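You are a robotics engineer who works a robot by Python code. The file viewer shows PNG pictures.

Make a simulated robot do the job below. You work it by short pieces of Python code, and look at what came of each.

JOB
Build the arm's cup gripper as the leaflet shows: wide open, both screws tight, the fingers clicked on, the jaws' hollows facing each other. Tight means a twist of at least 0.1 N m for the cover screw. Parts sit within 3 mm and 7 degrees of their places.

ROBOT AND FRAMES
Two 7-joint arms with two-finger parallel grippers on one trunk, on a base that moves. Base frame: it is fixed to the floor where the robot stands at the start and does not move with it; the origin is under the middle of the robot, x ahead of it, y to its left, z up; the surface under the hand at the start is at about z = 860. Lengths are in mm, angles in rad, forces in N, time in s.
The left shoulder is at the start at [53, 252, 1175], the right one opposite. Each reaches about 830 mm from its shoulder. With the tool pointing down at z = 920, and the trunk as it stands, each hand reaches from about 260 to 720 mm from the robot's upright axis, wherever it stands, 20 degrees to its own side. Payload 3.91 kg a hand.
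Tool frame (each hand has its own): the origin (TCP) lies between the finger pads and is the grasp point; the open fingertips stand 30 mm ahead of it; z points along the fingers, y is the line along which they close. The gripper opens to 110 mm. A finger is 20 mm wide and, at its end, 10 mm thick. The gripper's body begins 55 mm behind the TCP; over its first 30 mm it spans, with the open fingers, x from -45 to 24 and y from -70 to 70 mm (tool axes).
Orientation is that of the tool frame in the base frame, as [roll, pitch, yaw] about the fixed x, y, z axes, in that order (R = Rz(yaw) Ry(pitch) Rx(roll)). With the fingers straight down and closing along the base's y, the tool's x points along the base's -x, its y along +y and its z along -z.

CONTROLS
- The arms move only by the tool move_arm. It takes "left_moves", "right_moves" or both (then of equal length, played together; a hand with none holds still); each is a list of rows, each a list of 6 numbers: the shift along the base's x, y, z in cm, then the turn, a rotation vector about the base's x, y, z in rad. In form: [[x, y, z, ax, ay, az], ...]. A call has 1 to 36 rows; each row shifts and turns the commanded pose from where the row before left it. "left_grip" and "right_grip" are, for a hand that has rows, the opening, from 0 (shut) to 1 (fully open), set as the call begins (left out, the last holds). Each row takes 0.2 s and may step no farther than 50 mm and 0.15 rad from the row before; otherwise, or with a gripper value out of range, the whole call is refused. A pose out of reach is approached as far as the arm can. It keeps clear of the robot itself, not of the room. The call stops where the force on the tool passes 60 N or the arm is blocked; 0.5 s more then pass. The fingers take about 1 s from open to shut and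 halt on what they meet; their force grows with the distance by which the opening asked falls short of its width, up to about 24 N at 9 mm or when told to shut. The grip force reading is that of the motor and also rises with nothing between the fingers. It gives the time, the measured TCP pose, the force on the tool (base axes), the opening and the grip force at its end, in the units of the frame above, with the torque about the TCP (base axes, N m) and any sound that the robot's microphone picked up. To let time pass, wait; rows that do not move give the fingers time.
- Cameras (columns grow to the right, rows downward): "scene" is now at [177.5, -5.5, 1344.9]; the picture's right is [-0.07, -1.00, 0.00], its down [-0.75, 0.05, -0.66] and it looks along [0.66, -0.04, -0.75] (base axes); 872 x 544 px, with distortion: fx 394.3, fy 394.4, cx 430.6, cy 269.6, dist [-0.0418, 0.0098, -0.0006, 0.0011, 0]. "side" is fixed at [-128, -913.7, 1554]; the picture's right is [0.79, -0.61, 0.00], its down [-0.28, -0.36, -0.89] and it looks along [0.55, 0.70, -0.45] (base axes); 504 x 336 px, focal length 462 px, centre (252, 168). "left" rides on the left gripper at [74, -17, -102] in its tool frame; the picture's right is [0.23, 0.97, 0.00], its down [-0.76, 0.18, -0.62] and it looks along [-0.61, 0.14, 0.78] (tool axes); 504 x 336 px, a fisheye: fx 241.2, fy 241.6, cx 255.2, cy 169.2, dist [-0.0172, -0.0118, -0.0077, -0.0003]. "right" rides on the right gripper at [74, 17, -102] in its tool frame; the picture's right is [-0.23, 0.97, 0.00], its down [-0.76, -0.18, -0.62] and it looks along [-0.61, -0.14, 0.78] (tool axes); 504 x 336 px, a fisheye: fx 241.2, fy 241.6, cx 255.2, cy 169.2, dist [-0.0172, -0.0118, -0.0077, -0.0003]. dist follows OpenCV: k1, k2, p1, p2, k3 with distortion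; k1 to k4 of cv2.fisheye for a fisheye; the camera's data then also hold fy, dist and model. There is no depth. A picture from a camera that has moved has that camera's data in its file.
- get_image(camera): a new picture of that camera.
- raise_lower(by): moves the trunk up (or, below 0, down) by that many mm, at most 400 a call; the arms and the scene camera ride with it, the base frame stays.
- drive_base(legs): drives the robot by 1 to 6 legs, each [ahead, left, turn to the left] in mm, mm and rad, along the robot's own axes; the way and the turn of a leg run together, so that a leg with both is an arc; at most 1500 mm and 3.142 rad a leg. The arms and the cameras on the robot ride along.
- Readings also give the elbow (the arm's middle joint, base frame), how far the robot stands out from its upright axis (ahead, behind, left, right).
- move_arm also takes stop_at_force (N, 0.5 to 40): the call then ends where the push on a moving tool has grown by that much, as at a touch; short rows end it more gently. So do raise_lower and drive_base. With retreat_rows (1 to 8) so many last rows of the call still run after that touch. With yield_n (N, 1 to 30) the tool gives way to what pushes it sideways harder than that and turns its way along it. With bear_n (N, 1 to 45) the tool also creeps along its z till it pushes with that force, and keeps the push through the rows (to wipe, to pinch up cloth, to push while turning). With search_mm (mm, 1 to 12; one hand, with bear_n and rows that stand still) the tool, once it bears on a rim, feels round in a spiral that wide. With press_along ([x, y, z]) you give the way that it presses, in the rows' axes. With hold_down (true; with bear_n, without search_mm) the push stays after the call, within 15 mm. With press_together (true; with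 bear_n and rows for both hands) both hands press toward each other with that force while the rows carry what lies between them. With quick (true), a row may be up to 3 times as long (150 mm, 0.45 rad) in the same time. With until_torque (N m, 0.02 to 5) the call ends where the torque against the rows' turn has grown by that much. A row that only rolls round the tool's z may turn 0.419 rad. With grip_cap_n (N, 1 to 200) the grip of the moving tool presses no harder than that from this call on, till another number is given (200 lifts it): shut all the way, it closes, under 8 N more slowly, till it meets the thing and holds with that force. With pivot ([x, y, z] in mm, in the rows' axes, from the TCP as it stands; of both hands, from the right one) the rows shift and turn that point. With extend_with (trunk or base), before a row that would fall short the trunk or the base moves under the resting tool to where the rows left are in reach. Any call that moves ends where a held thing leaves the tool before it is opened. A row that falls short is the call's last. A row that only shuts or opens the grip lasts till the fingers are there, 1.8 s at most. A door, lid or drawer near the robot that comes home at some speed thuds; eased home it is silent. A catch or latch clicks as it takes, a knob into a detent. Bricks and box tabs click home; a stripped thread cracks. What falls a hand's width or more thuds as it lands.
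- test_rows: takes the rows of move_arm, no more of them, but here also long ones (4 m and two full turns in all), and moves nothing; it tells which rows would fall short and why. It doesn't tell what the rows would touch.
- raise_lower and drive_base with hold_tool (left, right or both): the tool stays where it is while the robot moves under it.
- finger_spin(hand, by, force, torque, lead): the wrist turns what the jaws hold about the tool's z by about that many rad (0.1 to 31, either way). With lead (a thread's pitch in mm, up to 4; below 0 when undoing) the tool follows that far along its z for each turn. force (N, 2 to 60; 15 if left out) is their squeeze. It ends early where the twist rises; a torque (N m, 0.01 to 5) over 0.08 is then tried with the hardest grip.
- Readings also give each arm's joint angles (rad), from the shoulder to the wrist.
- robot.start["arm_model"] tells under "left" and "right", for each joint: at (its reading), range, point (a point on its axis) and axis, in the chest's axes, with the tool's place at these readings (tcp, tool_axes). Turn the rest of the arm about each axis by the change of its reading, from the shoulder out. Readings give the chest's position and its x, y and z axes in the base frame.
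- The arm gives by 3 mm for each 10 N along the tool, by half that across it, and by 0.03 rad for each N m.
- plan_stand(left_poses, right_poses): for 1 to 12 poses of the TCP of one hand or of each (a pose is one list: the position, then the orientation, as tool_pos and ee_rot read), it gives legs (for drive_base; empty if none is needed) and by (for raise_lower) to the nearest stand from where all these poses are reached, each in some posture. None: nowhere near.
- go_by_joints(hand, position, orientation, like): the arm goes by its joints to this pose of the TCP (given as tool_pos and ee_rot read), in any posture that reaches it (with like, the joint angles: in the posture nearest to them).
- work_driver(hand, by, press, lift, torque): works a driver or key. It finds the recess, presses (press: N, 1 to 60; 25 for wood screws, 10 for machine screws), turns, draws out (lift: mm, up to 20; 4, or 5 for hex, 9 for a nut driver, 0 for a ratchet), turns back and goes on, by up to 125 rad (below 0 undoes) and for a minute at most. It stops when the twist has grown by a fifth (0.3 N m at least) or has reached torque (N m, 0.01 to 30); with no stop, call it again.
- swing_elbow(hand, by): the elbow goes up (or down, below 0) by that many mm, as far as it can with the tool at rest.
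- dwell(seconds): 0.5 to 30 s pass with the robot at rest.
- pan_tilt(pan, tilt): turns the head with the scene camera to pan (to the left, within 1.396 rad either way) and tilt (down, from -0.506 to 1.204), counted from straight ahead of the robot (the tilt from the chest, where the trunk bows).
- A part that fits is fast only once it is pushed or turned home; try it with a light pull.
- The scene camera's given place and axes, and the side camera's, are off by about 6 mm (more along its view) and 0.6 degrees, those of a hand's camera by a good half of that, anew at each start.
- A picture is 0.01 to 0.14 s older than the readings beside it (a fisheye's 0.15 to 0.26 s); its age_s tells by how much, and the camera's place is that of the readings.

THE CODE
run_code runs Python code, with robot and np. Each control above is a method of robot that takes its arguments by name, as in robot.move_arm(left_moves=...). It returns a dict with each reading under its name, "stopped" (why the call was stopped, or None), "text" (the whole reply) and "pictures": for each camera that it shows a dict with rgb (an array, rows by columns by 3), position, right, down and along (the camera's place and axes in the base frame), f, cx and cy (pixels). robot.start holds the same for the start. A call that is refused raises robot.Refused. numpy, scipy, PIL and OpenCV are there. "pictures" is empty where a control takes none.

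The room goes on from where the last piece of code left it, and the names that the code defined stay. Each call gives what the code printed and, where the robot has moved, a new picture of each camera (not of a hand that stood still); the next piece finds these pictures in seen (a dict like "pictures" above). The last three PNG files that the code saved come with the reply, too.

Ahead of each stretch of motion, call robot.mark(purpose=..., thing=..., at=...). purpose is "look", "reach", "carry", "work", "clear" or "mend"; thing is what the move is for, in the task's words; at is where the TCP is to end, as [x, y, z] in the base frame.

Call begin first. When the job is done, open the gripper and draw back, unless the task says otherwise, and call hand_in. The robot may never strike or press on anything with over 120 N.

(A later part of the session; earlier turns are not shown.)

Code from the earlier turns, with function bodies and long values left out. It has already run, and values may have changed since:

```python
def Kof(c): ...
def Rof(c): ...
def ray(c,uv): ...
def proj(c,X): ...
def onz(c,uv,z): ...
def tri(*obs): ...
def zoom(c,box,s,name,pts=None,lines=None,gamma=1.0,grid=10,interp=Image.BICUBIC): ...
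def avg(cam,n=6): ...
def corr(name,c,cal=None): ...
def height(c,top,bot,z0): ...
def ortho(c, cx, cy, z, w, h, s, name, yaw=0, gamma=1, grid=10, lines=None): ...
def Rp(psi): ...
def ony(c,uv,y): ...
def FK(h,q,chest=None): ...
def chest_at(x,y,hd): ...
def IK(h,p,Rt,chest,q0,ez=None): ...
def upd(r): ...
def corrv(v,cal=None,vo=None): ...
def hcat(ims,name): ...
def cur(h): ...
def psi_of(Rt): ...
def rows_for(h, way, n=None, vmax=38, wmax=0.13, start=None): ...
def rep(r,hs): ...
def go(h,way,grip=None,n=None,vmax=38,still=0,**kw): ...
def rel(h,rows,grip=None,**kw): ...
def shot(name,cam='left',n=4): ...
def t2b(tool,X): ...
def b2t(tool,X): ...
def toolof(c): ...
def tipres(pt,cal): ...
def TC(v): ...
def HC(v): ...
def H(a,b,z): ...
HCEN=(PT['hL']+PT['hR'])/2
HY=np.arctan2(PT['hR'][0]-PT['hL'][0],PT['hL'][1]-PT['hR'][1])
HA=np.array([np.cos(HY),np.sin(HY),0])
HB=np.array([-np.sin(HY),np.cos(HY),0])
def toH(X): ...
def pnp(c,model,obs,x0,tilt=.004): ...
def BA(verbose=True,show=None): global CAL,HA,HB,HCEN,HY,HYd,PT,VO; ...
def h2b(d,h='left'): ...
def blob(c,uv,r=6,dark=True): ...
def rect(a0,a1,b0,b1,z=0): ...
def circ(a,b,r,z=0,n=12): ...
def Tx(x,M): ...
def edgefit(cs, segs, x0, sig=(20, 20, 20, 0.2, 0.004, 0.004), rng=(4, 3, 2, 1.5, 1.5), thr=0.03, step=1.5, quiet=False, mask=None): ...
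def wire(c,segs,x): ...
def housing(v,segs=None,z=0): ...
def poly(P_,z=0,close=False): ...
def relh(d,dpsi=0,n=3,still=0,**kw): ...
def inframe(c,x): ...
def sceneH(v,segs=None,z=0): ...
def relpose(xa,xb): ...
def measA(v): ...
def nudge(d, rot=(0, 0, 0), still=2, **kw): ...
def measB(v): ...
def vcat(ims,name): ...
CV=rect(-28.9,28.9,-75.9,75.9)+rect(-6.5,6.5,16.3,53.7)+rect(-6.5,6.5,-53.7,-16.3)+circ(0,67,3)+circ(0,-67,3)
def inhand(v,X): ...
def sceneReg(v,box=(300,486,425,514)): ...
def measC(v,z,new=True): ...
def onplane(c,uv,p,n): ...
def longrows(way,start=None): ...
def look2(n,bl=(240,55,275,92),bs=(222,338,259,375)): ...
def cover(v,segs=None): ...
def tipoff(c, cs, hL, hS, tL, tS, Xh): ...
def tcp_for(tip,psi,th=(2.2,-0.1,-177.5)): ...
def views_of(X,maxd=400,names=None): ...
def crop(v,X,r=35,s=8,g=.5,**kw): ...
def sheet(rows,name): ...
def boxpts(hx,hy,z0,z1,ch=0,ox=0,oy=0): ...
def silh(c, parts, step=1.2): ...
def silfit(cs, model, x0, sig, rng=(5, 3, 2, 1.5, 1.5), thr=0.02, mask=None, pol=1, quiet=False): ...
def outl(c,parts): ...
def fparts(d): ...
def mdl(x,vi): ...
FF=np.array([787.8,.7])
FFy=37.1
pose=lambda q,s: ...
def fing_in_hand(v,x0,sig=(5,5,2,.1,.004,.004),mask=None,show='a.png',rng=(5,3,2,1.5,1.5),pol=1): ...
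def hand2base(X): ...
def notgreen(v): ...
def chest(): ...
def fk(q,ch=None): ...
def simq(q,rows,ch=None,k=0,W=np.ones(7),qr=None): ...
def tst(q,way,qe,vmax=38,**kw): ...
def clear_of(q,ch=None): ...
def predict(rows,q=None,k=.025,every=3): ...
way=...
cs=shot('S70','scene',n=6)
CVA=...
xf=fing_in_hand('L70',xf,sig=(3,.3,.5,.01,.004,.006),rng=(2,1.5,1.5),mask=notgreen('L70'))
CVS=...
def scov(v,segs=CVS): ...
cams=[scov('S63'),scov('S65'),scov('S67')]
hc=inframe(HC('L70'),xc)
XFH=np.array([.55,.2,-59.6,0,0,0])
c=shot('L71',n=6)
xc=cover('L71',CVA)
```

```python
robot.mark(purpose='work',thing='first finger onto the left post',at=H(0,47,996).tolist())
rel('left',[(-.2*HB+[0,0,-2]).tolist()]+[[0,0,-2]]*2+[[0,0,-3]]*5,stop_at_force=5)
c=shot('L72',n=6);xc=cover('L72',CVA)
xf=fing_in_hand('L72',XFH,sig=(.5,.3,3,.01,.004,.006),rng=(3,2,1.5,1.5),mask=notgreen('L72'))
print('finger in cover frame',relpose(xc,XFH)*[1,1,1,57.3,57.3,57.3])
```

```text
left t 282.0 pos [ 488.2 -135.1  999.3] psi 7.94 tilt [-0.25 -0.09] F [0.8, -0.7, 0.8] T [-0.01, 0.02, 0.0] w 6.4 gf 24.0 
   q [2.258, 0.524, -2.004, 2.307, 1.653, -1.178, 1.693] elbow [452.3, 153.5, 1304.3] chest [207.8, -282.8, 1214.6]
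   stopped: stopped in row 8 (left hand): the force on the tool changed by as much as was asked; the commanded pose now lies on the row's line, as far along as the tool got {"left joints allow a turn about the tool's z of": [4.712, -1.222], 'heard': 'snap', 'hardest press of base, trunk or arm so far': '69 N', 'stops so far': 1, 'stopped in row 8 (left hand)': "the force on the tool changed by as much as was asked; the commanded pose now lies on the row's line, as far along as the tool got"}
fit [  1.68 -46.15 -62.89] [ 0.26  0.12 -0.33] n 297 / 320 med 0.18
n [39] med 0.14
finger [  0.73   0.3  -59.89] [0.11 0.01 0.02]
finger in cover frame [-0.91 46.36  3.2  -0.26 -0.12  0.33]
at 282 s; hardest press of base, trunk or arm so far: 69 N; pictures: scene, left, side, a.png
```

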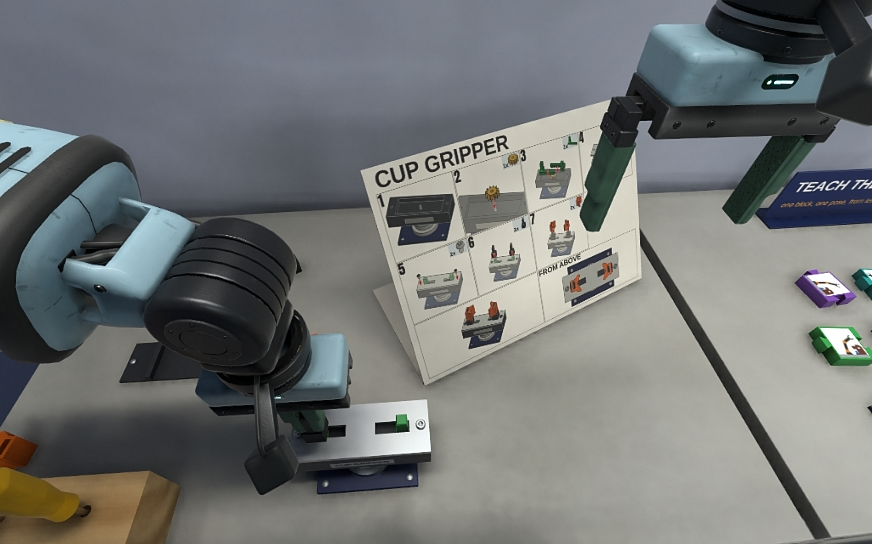

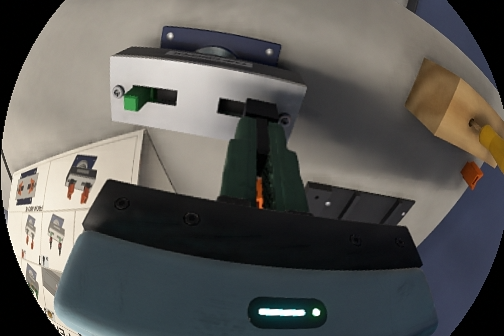

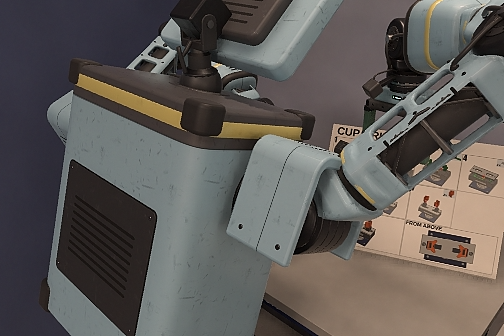

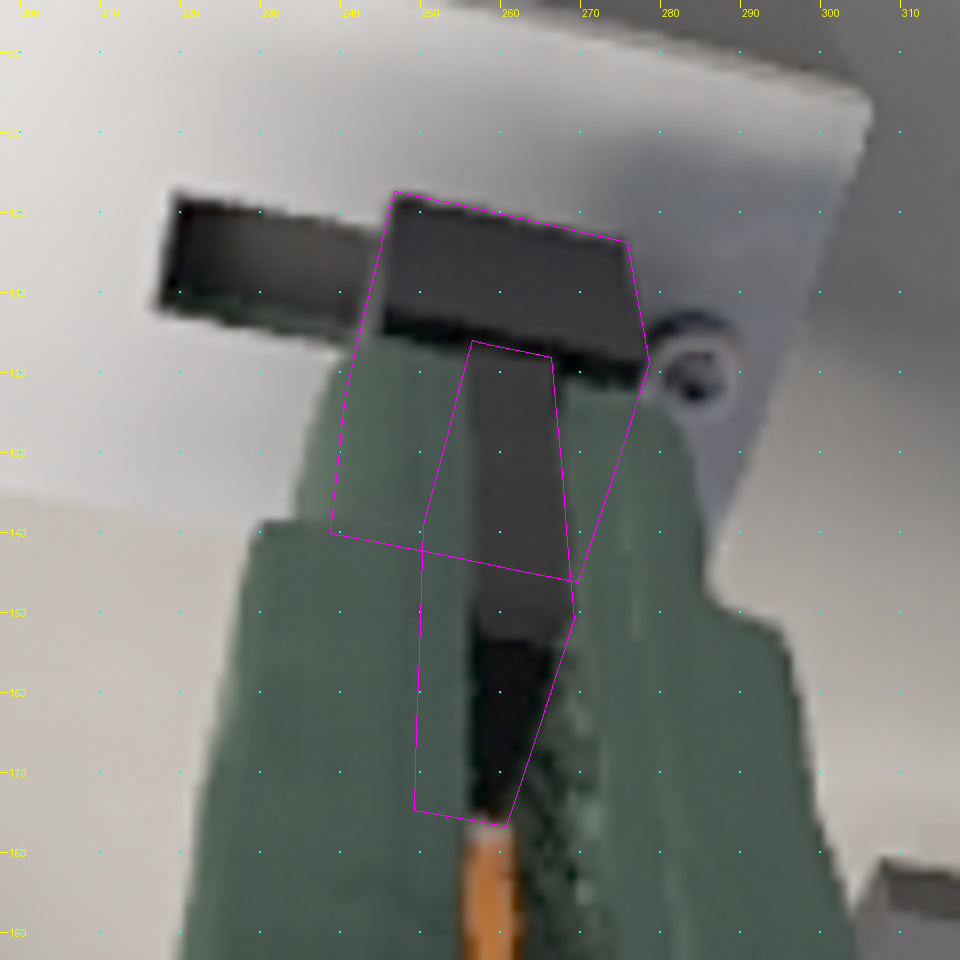

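```python
r=rel('left',[[0,0,-1.5]]*3+[[0,0,0]]*2,stop_at_force=20)
c=shot('L73',n=6);xc=cover('L73',CVA);print('finger in cover frame',relpose(xc,XFH)*[1,1,1,57.3,57.3,57.3])
xf=fing_in_hand('L73',XFH,sig=(.5,.3,3,.01,.004,.006),rng=(3,2,1.5,1.5),mask=notgreen('L73'))
```

```text
left t 283.1 pos [ 488.5 -135.   999.1] psi 7.88 tilt [-0.45  0.11] F [-1.6, -0.3, 10.9] T [-0.02, 0.11, 0.04] w 6.4 gf 23.9 
   q [2.255, 0.527, -2.004, 2.302, 1.655, -1.178, 1.686] elbow [453.2, 151.9, 1302.9] chest [205.4, -284.8, 1214.5]
   stopped: None {'left_mean force': [-1.64, 0.07, 10.63], 'right_mean force': [-0.12, -0.29, -0.32], "left joints allow a turn about the tool's z of": [4.712, -1.222], 'hardest press of base, trunk or arm so far': '69 N', 'stops so far': 1}
fit [  1.56 -46.11 -62.75] [ 0.32  0.13 -0.35] n 294 / 320 med 0.17
finger in cover frame [-0.74 46.32  3.05 -0.32 -0.13  0.35]
n [38] med 0.13
finger [  0.71   0.33 -59.84] [ 0.09 -0.01 -0.04]
at 283 s; hardest press of base, trunk or arm so far: 69 N; pictures: scene, side, a.png
```

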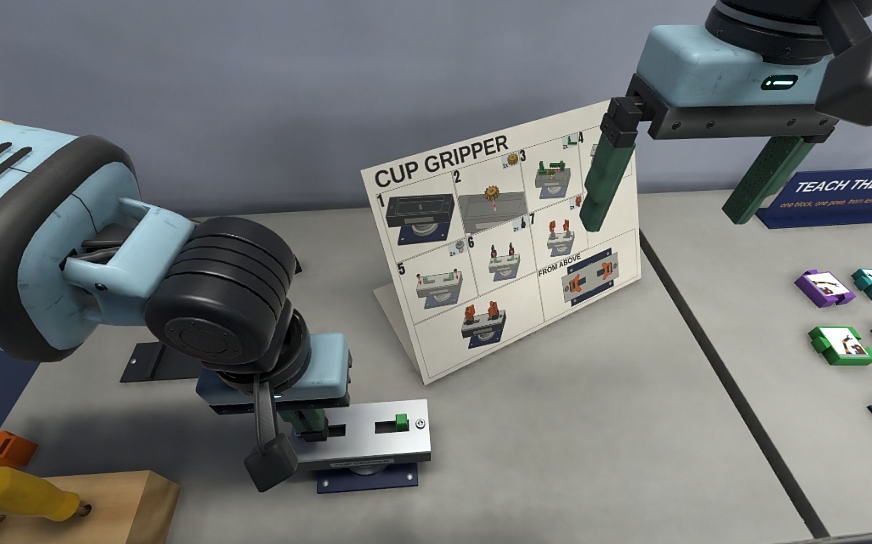

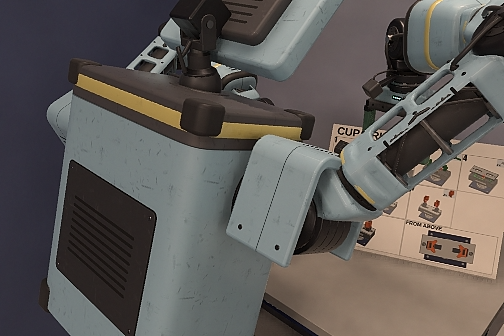

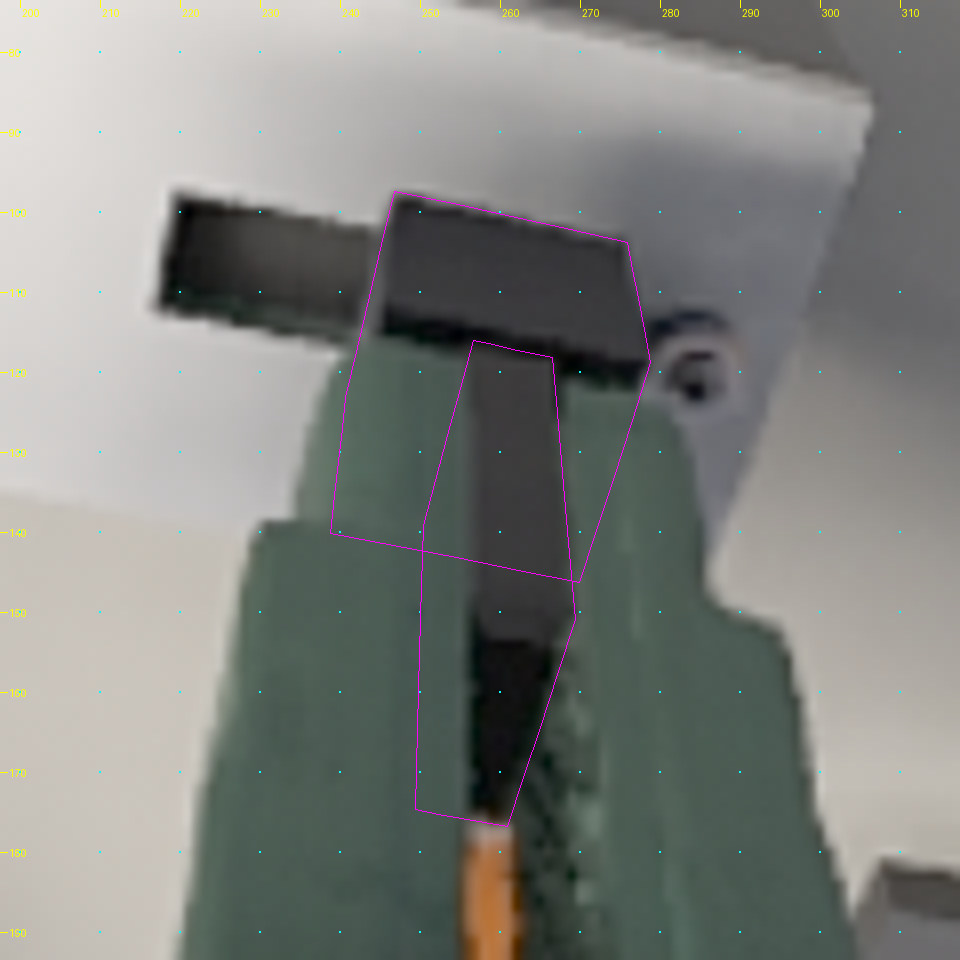

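```python
r=rel('left',[[0,0,3],[0,0,2.2],[0,0,1.5]]+[[0,0,0]]*3)
c=shot('L74',n=6);xc=cover('L74',CVA);print('finger in cover frame',relpose(xc,XFH)*[1,1,1,57.3,57.3,57.3])
```

```text
left t 284.6 pos [ 488.4 -134.3 1003.4] psi 7.88 tilt [-0.14 -0.08] F [0.1, -0.2, 0.5] T [0.0, 0.01, -0.01] w 6.4 gf 23.4 
   q [2.264, 0.527, -1.997, 2.307, 1.662, -1.187, 1.691] elbow [449.4, 152.6, 1308.3] chest [205.9, -284.5, 1214.5]
   stopped: None {'left_mean force': [0.19, -0.86, -4.62], 'right_mean force': [-0.05, 0.07, -0.18], "left joints allow a turn about the tool's z of": [4.712, -1.571], 'heard': 'pop', 'hardest press of base, trunk or arm so far': '69 N', 'stops so far': 1}
fit [  0.94 -46.71 -65.62] [ 0.3   0.12 -0.24] n 297 / 320 med 0.18
finger in cover frame [-0.12 46.92  5.93 -0.3  -0.11  0.24]
at 285 s; hardest press of base, trunk or arm so far: 69 N; pictures: scene, left, side
```

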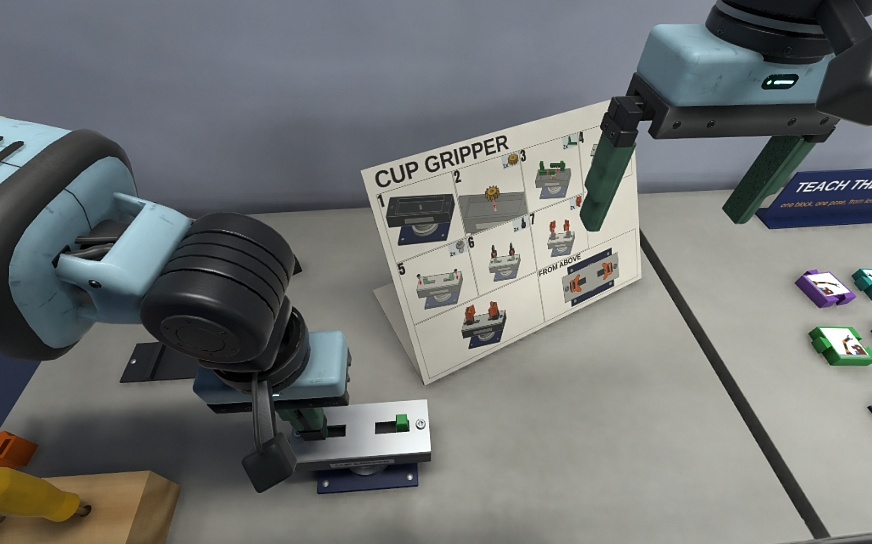

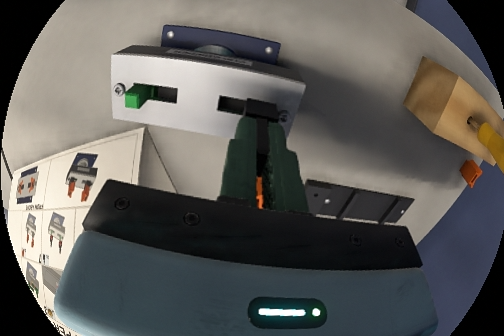

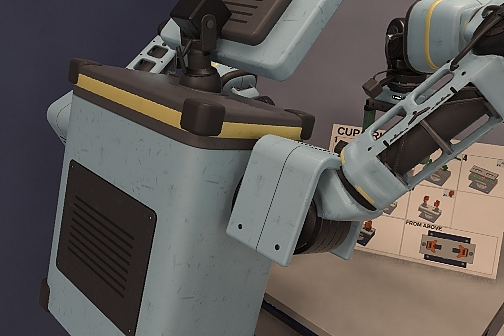

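```python
robot.mark(purpose='mend',thing='first finger, clear of the post and on again',at=H(0,47,999).tolist())
r=rel('left',[[0,0,5],[0,0,7],[0,0,4]]+[[0,0,0]]*2)
c=shot('L75',n=6);xc=cover('L75',CVA);print('finger in cover frame',relpose(xc,XFH)*[1,1,1,57.3,57.3,57.3])
xf=fing_in_hand('L75',XFH,sig=(.5,.3,3,.01,.004,.006),rng=(3,2,1.5,1.5),mask=notgreen('L75'))
```

```text
left t 285.6 pos [ 488.2 -134.4 1020.3] psi 7.88 tilt [-0.16  0.04] F [0.4, 0.6, -1.0] T [0.03, 0.01, -0.01] w 6.4 gf 23.7 
   q [2.29, 0.539, -1.967, 2.309, 1.709, -1.21, 1.674] elbow [445.6, 153.4, 1312.4] chest [207.4, -283.9, 1213.2]
   stopped: None {'left_mean force': [-0.59, 0.48, -0.34], 'right_mean force': [-0.21, -0.12, 0.16], "left joints allow a turn about the tool's z of": [4.712, -1.745], 'hardest press of base, trunk or arm so far': '69 N', 'stops so far': 1}
fit [  2.02 -46.99 -81.25] [ 0.29  0.19 -0.5 ] n 308 / 320 med 0.19
finger in cover frame [-1.04 47.26 21.5  -0.29 -0.19  0.5 ]
n [27] med 0.36
finger [  0.48   0.49 -59.62] [-0.05  0.03  0.04]
at 286 s; hardest press of base, trunk or arm so far: 69 N; pictures: scene, left, side, a.png
```

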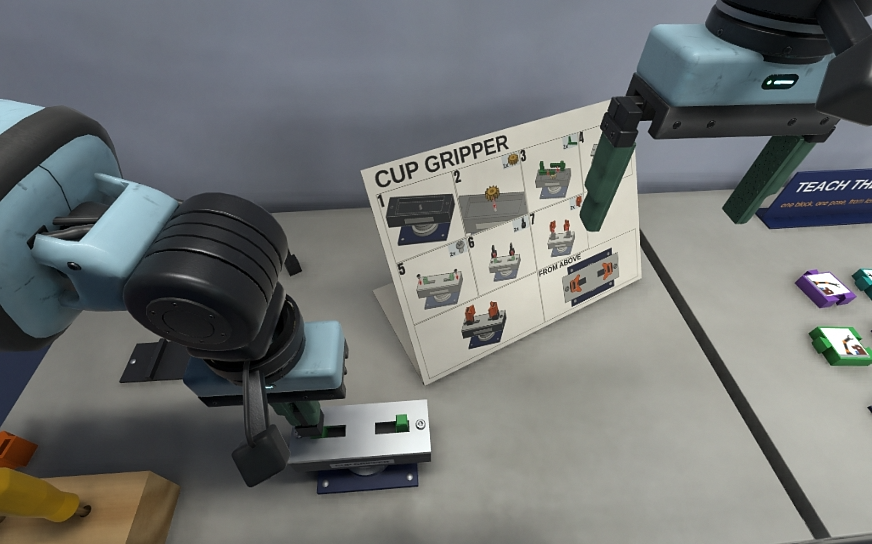

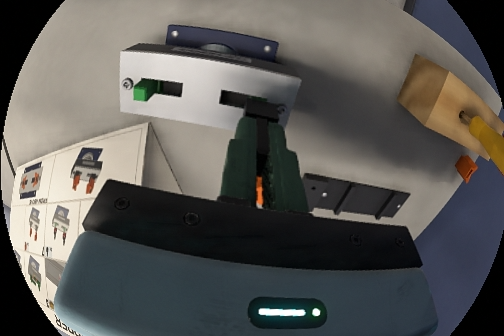

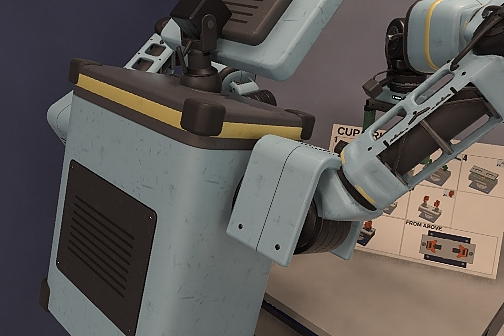

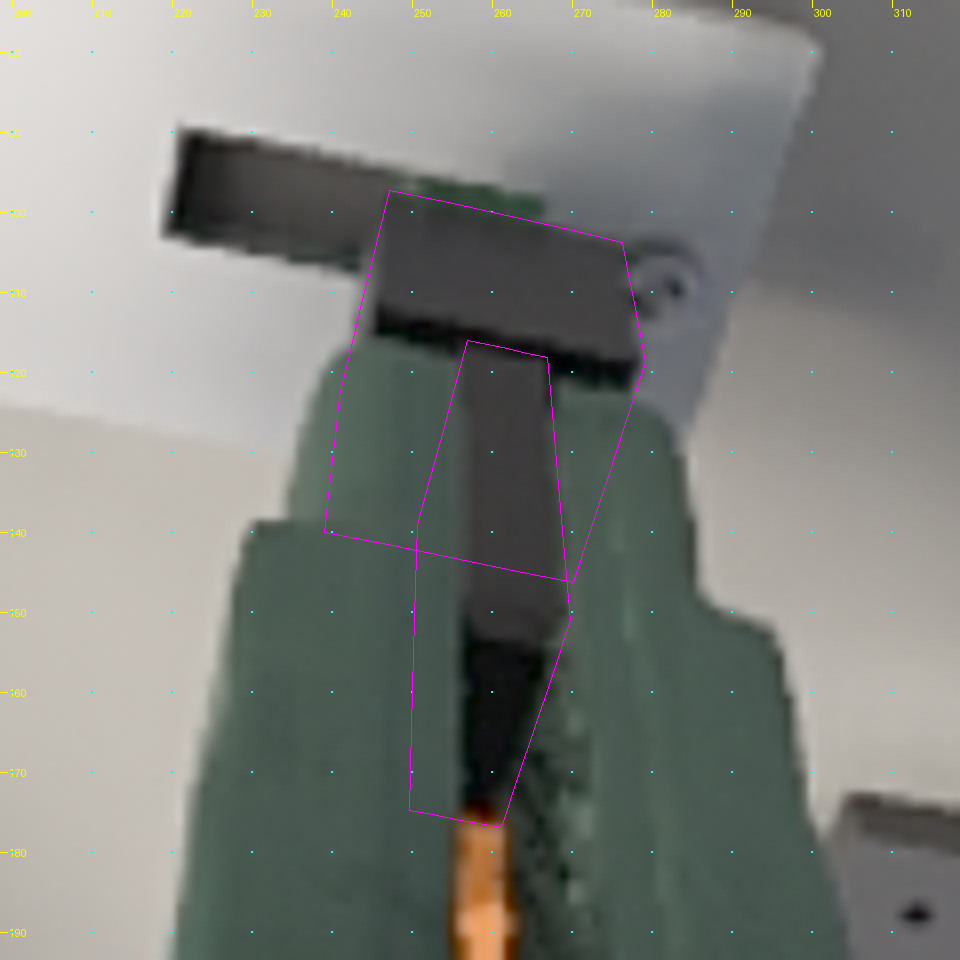

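```python
robot.mark(purpose='work',thing='first finger onto the left post',at=H(0,47,999).tolist())
r=rel('left',[(.6*HA+[0,0,-1.5]).tolist(),[0,0,-2.5]]+[[0,0,-4]]*3+[[0,0,-2]]*5,stop_at_force=18)
c=shot('L76',n=6);xc=cover('L76',CVA);print('finger in cover frame',relpose(xc,XFH)*[1,1,1,57.3,57.3,57.3])
xf=fing_in_hand('L76',XFH,sig=(.5,.3,3,.01,.004,.006),rng=(3,2,1.5,1.5),mask=notgreen('L76'))
```

```text
left t 288.4 pos [ 487.2 -134.3  999.1] psi 7.88 tilt [-0.08 -0.07] F [0.8, 0.3, 1.2] T [0.0, 0.01, 0.02] w 6.4 gf 23.4 
   q [2.248, 0.529, -1.993, 2.307, 1.646, -1.192, 1.695] elbow [453.3, 152.4, 1301.9] chest [207.2, -284.0, 1213.0]
   stopped: stopped in row 10 (left hand): the force on the tool changed by as much as was asked; the commanded pose now lies on the row's line, as far along as the tool got {"left joints allow a turn about the tool's z of": [4.712, -1.222], 'heard': 'snap', 'hardest press of base, trunk or arm so far': '69 N', 'stops so far': 1, 'stopped in row 10 (left hand)': "the force on the tool changed by as much as was asked; the commanded pose now lies on the row's line, as far along as the tool got"}
fit [  0.98 -47.01 -62.7 ] [ 0.23  0.05 -0.41] n 297 / 320 med 0.19
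finger in cover frame [-0.22 47.22  3.06 -0.23 -0.05  0.41]
n [38] med 0.19
finger [  0.66   0.38 -59.7 ] [ 0.08 -0.02 -0.04]
at 288 s; hardest press of base, trunk or arm so far: 69 N; pictures: scene, left, side, a.png
```

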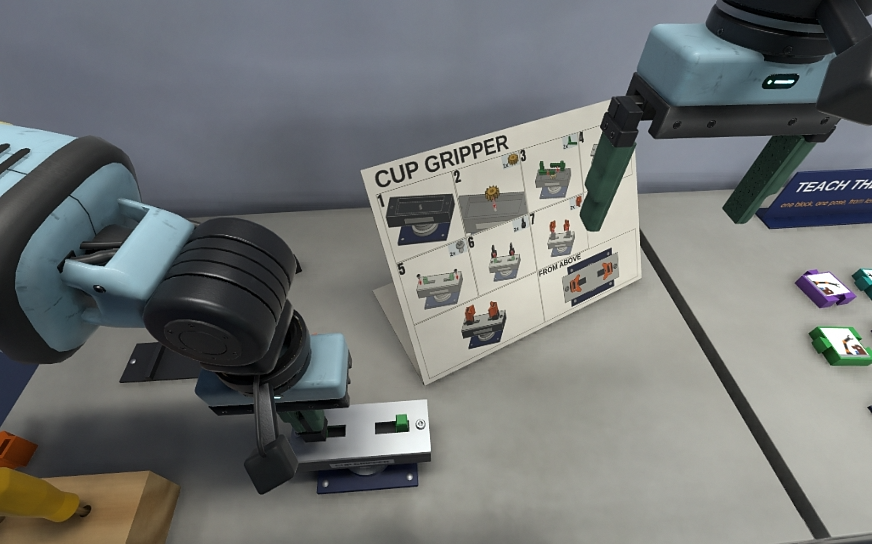

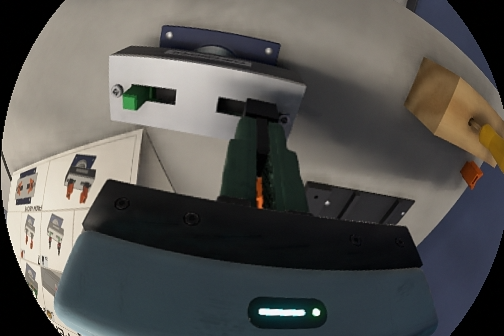

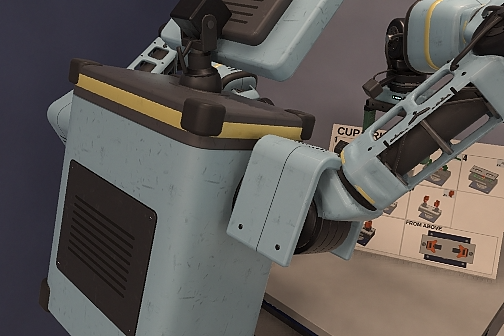

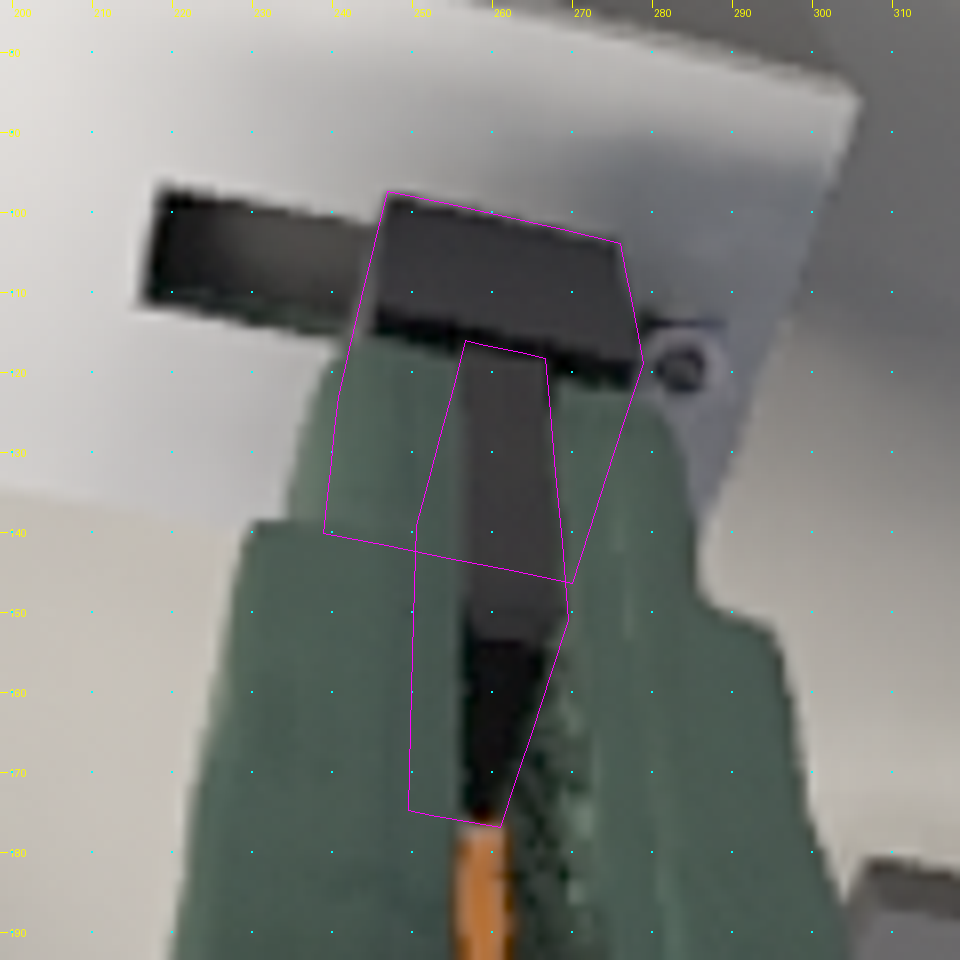

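```python
r=rel('left',[[0,0,.5],[0,0,.4]]+[[0,0,0]]*4)
c=shot('L77',n=6);xc=cover('L77',CVA);print('finger in cover frame',relpose(xc,XFH)*[1,1,1,57.3,57.3,57.3])
```

```text
left t 289.6 pos [ 487.2 -134.3  999.2] psi 7.88 tilt [-0.1   0.04] F [0.2, -0.1, 0.3] T [0.03, -0.01, 0.0] w 6.4 gf 24.2 
   q [2.248, 0.529, -1.993, 2.306, 1.648, -1.192, 1.695] elbow [453.3, 152.4, 1301.9] chest [207.3, -283.9, 1213.2]
   stopped: None {'left_mean force': [-0.33, -0.09, -0.03], 'right_mean force': [-0.09, -0.04, 0.16], "left joints allow a turn about the tool's z of": [4.712, -1.222], 'hardest press of base, trunk or arm so far': '69 N', 'stops so far': 1}
fit [  1.15 -47.02 -62.75] [ 0.23  0.04 -0.29] n 296 / 320 med 0.18
finger in cover frame [-0.39 47.23  3.12 -0.23 -0.04  0.29]
at 290 s; hardest press of base, trunk or arm so far: 69 N; pictures: scene, side
```

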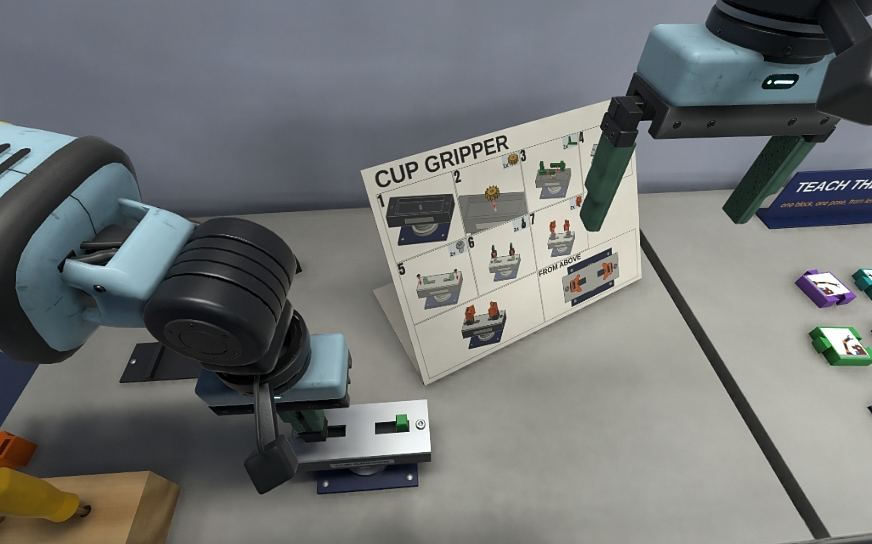

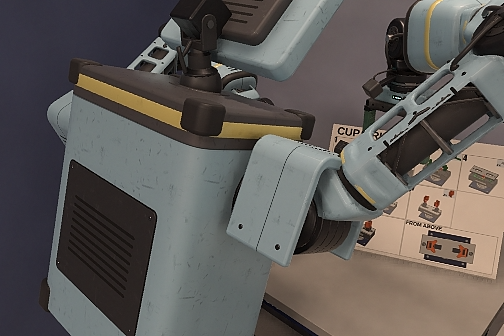

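```python
r=rel('left',[[0,0,.6]]+[[0,0,0]]*4)
c=shot('L78',n=6);xc=cover('L78',CVA);print('finger in cover frame',relpose(xc,XFH)*[1,1,1,57.3,57.3,57.3])
```

```text
left t 290.7 pos [ 487.5 -132.   999.3] psi 7.88 tilt [-0.1   0.04] F [0.5, -0.7, -0.6] T [0.05, -0.01, -0.01] w 6.4 gf 24.0 
   q [2.248, 0.532, -1.993, 2.307, 1.648, -1.192, 1.693] elbow [453.3, 151.2, 1302.3] chest [207.4, -283.9, 1213.2]
   stopped: None {'left_mean force': [-0.28, -0.3, -0.75], 'right_mean force': [0.07, -0.04, -0.01], "left joints allow a turn about the tool's z of": [4.712, -1.222], 'hardest press of base, trunk or arm so far': '69 N', 'stops so far': 1}
fit [  1.04 -47.64 -63.04] [ 0.28  0.2  -0.36] n 299 / 320 med 0.20
finger in cover frame [-0.24 47.85  3.28 -0.28 -0.19  0.36]
at 291 s; hardest press of base, trunk or arm so far: 69 N; pictures: scene, side
```

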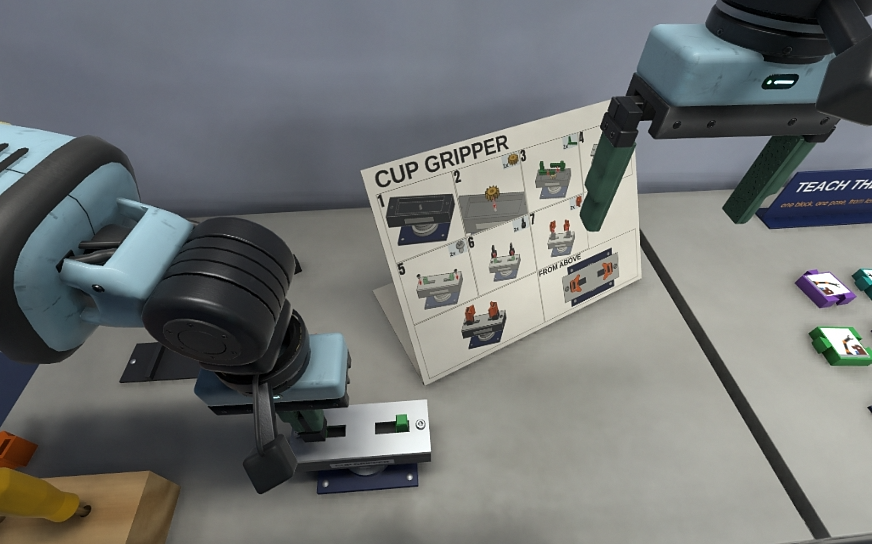

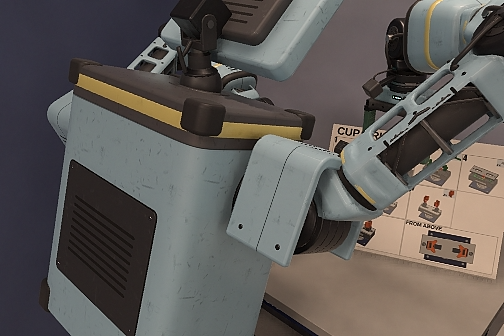

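```python
r=rel('left',[[0,0,.6]]+[[0,0,0]]*3)
c=shot('L79',n=4);xc=cover('L79',CVA);print('finger in cover frame',relpose(xc,XFH)*[1,1,1,57.3,57.3,57.3])
if 'heard' not in r and r['left_mean force'][2]<-1.2:
    robot.mark(purpose='clear',thing='first finger',at=H(35,50,1030).tolist())
    rel('left',[[0,0,0]],grip=28/110)
    c=shot('L80',n=6);xc=cover('L80',CVA)
    xf=fing_in_hand('L80',XFH,sig=(2,2,2,.05,.02,.02),rng=(3,2,1.5,1.5),mask=notgreen('L80'));print(relpose(xc,xf)*[1,1,1,57.3,57.3,57.3])
```

```text
left t 291.6 pos [ 487.5 -132.   999.3] psi 7.88 tilt [-0.1   0.04] F [0.1, -0.1, -0.3] T [0.0, -0.04, 0.01] w 6.4 gf 23.6 
   q [2.248, 0.532, -1.993, 2.307, 1.648, -1.192, 1.693] elbow [453.3, 151.2, 1302.3] chest [207.4, -283.9, 1213.2]
   stopped: None {'left_mean force': [-0.1, -0.73, -0.48], 'right_mean force': [0.23, 0.15, -0.02], "left joints allow a turn about the tool's z of": [4.712, -1.222], 'hardest press of base, trunk or arm so far': '69 N', 'stops so far': 1}
fit [  1.06 -47.67 -62.98] [ 0.26  0.2  -0.3 ] n 299 / 320 med 0.18
finger in cover frame [-0.27 47.88  3.22 -0.26 -0.19  0.3 ]
at 292 s; hardest press of base, trunk or arm so far: 69 N; pictures: scene, side
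```

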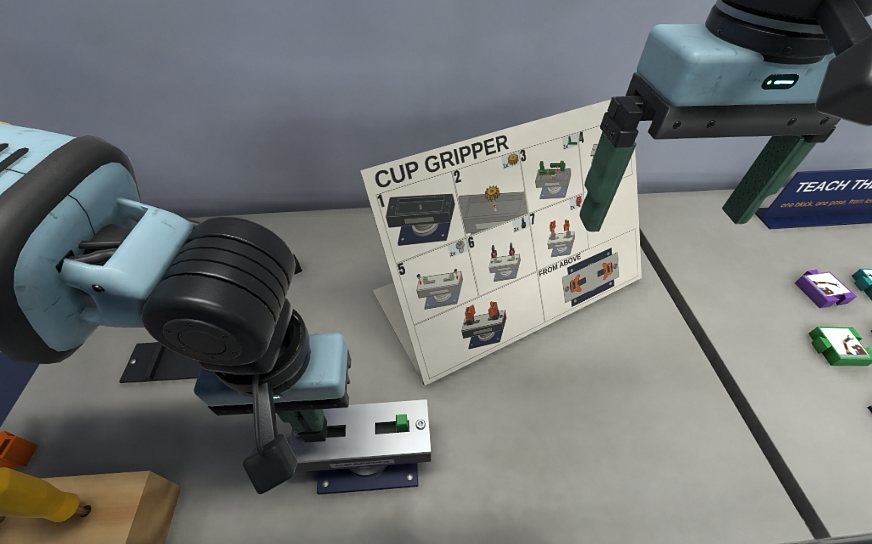

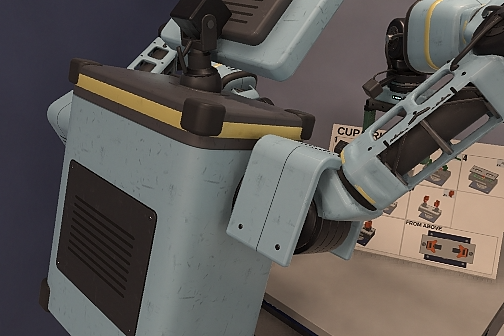

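```python
r=rel('left',[[0,0,.35]]*7,stop_at_force=1.8)
c=shot('L79',n=4);xc=cover('L79',CVA);print('finger in cover frame',relpose(xc,XFH)*[1,1,1,57.3,57.3,57.3])
```

```text
left t 292.5 pos [ 487.5 -133.9  999.5] psi 7.88 tilt [-0.1   0.04] F [0.3, 0.0, -0.5] T [-0.01, 0.02, 0.02] w 6.4 gf 24.4 
   q [2.248, 0.529, -1.991, 2.307, 1.648, -1.194, 1.695] elbow [452.3, 151.8, 1301.6] chest [207.4, -283.9, 1213.2]
   stopped: stopped in row 2 (left hand): the force on the tool changed by as much as was asked; the commanded pose now lies on the row's line, as far along as the tool got {"left joints allow a turn about the tool's z of": [4.712, -1.222], 'hardest press of base, trunk or arm so far': '69 N', 'stops so far': 1, 'stopped in row 2 (left hand)': "the force on the tool changed by as much as was asked; the commanded pose now lies on the row's line, as far along as the tool got"}
fit [  1.14 -47.11 -63.09] [ 0.25  0.06 -0.2 ] n 295 / 320 med 0.18
finger in cover frame [-0.37 47.32  3.45 -0.25 -0.06  0.2 ]
at 292 s; hardest press of base, trunk or arm so far: 69 N; pictures: scene, side
```

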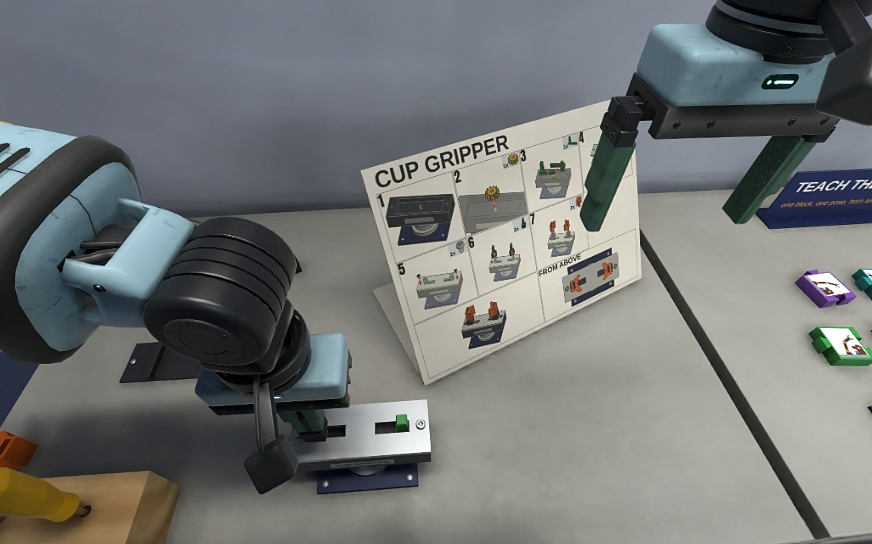

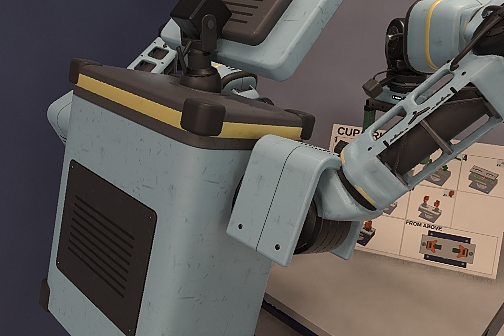

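```python
p,_=cur('left')
way=[(p+32*HA+[0,0,12],None),((650,-25,1000),24),(np.r_[FF,962],FFy),(np.r_[FF,927],FFy)]
rows=rows_for('left',way)
print(robot.test_rows(left_moves=rows)['text']);predict(rows)
```

```text
every row is in reach
0 [ 488. -135. 1000.] elbow [ 454.  152. 1300.] clear [194. 209.] lim 0.21
3 [ 549. -116. 1011.] elbow [ 450.  171. 1263.] clear [167. 190.] lim 0.4
6 [ 627.  -38. 1003.] elbow [ 432.  198. 1229.] clear [140. 173.] lim 0.56
9 [739.  -8. 987.] elbow [ 473.  147. 1201.] clear [127. 150.] lim 0.52
12 [788.  -0. 941.] elbow [ 497.   95. 1169.] clear [128. 127.] lim 0.56
13 [788.  -0. 927.] elbow [ 497.   93. 1160.] clear [124. 121.] lim 0.57
at 292 s; hardest press of base, trunk or arm so far: 69 N; pictures: scene, side
```

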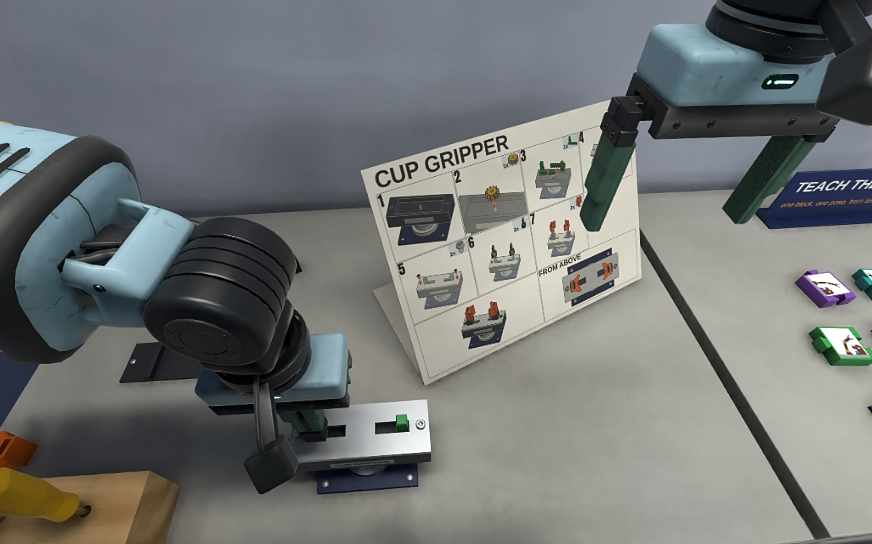

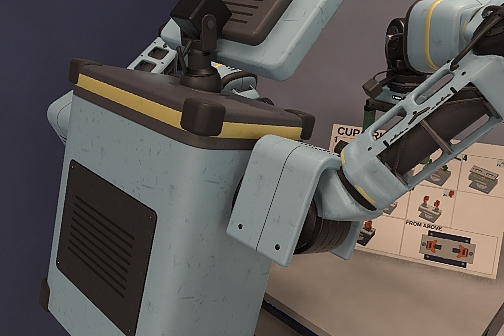

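```python
robot.mark(purpose='clear',thing='first finger',at=(p+32*HA+[0,0,12]).tolist())
rel('left',[[0,0,0]],grip=32/110)
c=shot('L80',n=6);xc=cover('L80',CVA)
xf=fing_in_hand('L80',XFH,sig=(2,2,2,.05,.02,.02),rng=(3,2,1.5,1.5),mask=notgreen('L80'),show='b.png');print(relpose(xc,xf)*[1,1,1,57.3,57.3,57.3])
robot.mark(purpose='reach',thing='second finger',at=[787.8,.7,918])
go('left',[(p+36*HA+[0,0,14],None),((650,-25,1003),24),(np.r_[FF,970],FFy),(np.r_[FF,927],FFy)],still=3)
c=shot('L81',n=6);cs=shot('S81','scene',n=8)
xf=fing_in_hand('L81',np.r_[inhand('L81',np.r_[FF,859]),0,0,0],sig=(5,5,3,.1,.006,.006),rng=(4,3,2,1.5,1.5),mask=notgreen('L81'));print(inhand('L81',np.r_[FF,859]))
```

```text
left t 293.0 pos [ 488.1 -134.3  999.7] psi 7.88 tilt [-0.1   0.04] F [0.4, 0.1, 0.0] T [-0.01, 0.02, 0.02] w 32.4 gf 0.1 
   q [2.246, 0.525, -1.991, 2.306, 1.649, -1.194, 1.696] elbow [456.7, 152.2, 1300.3] chest [207.4, -284.0, 1213.2]
   stopped: None {'left_mean force': [0.01, -0.15, -0.03], 'right_mean force': [-0.03, -0.09, 0.54], "left joints allow a turn about the tool's z of": [4.712, -1.222], 'hardest press of base, trunk or arm so far': '69 N', 'stops so far': 1}
fit [  1.18 -46.63 -63.17] [ 0.29  0.13 -0.29] n 284 / 320 med 0.19
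n [131] med 0.14
finger [  0.81   0.64 -60.49] [-0.22  0.27  0.09]
[-0.11 47.28  2.57 -0.51  0.15  0.39]
left t 296.3 pos [786.   -0.1 928.7] psi 37.28 tilt [ 0.25 -0.17] F [-0.4, -0.1, 0.0] T [-0.02, 0.02, -0.02] w 32.4 gf 0.1 
   q [1.908, 0.305, -1.979, 0.892, 1.838, -1.269, 1.052] elbow [505.2, 87.7, 1200.6] chest [207.3, -283.9, 1213.2]
   stopped: None {'left_mean force': [-0.1, 0.13, -0.01], 'right_mean force': [-0.25, -0.26, 0.21], "left joints allow a turn about the tool's z of": [4.014, -1.92], 'hardest press of base, trunk or arm so far': '69 N', 'stops so far': 1}
n [128] med 0.24
finger [  2.77   0.26 -68.33] [-0.76 -0.03  0.08]
[  1.69  -1.12 -67.85]
at 296 s; hardest press of base, trunk or arm so far: 69 N; pictures: scene, left, side, b.png, a.png
```

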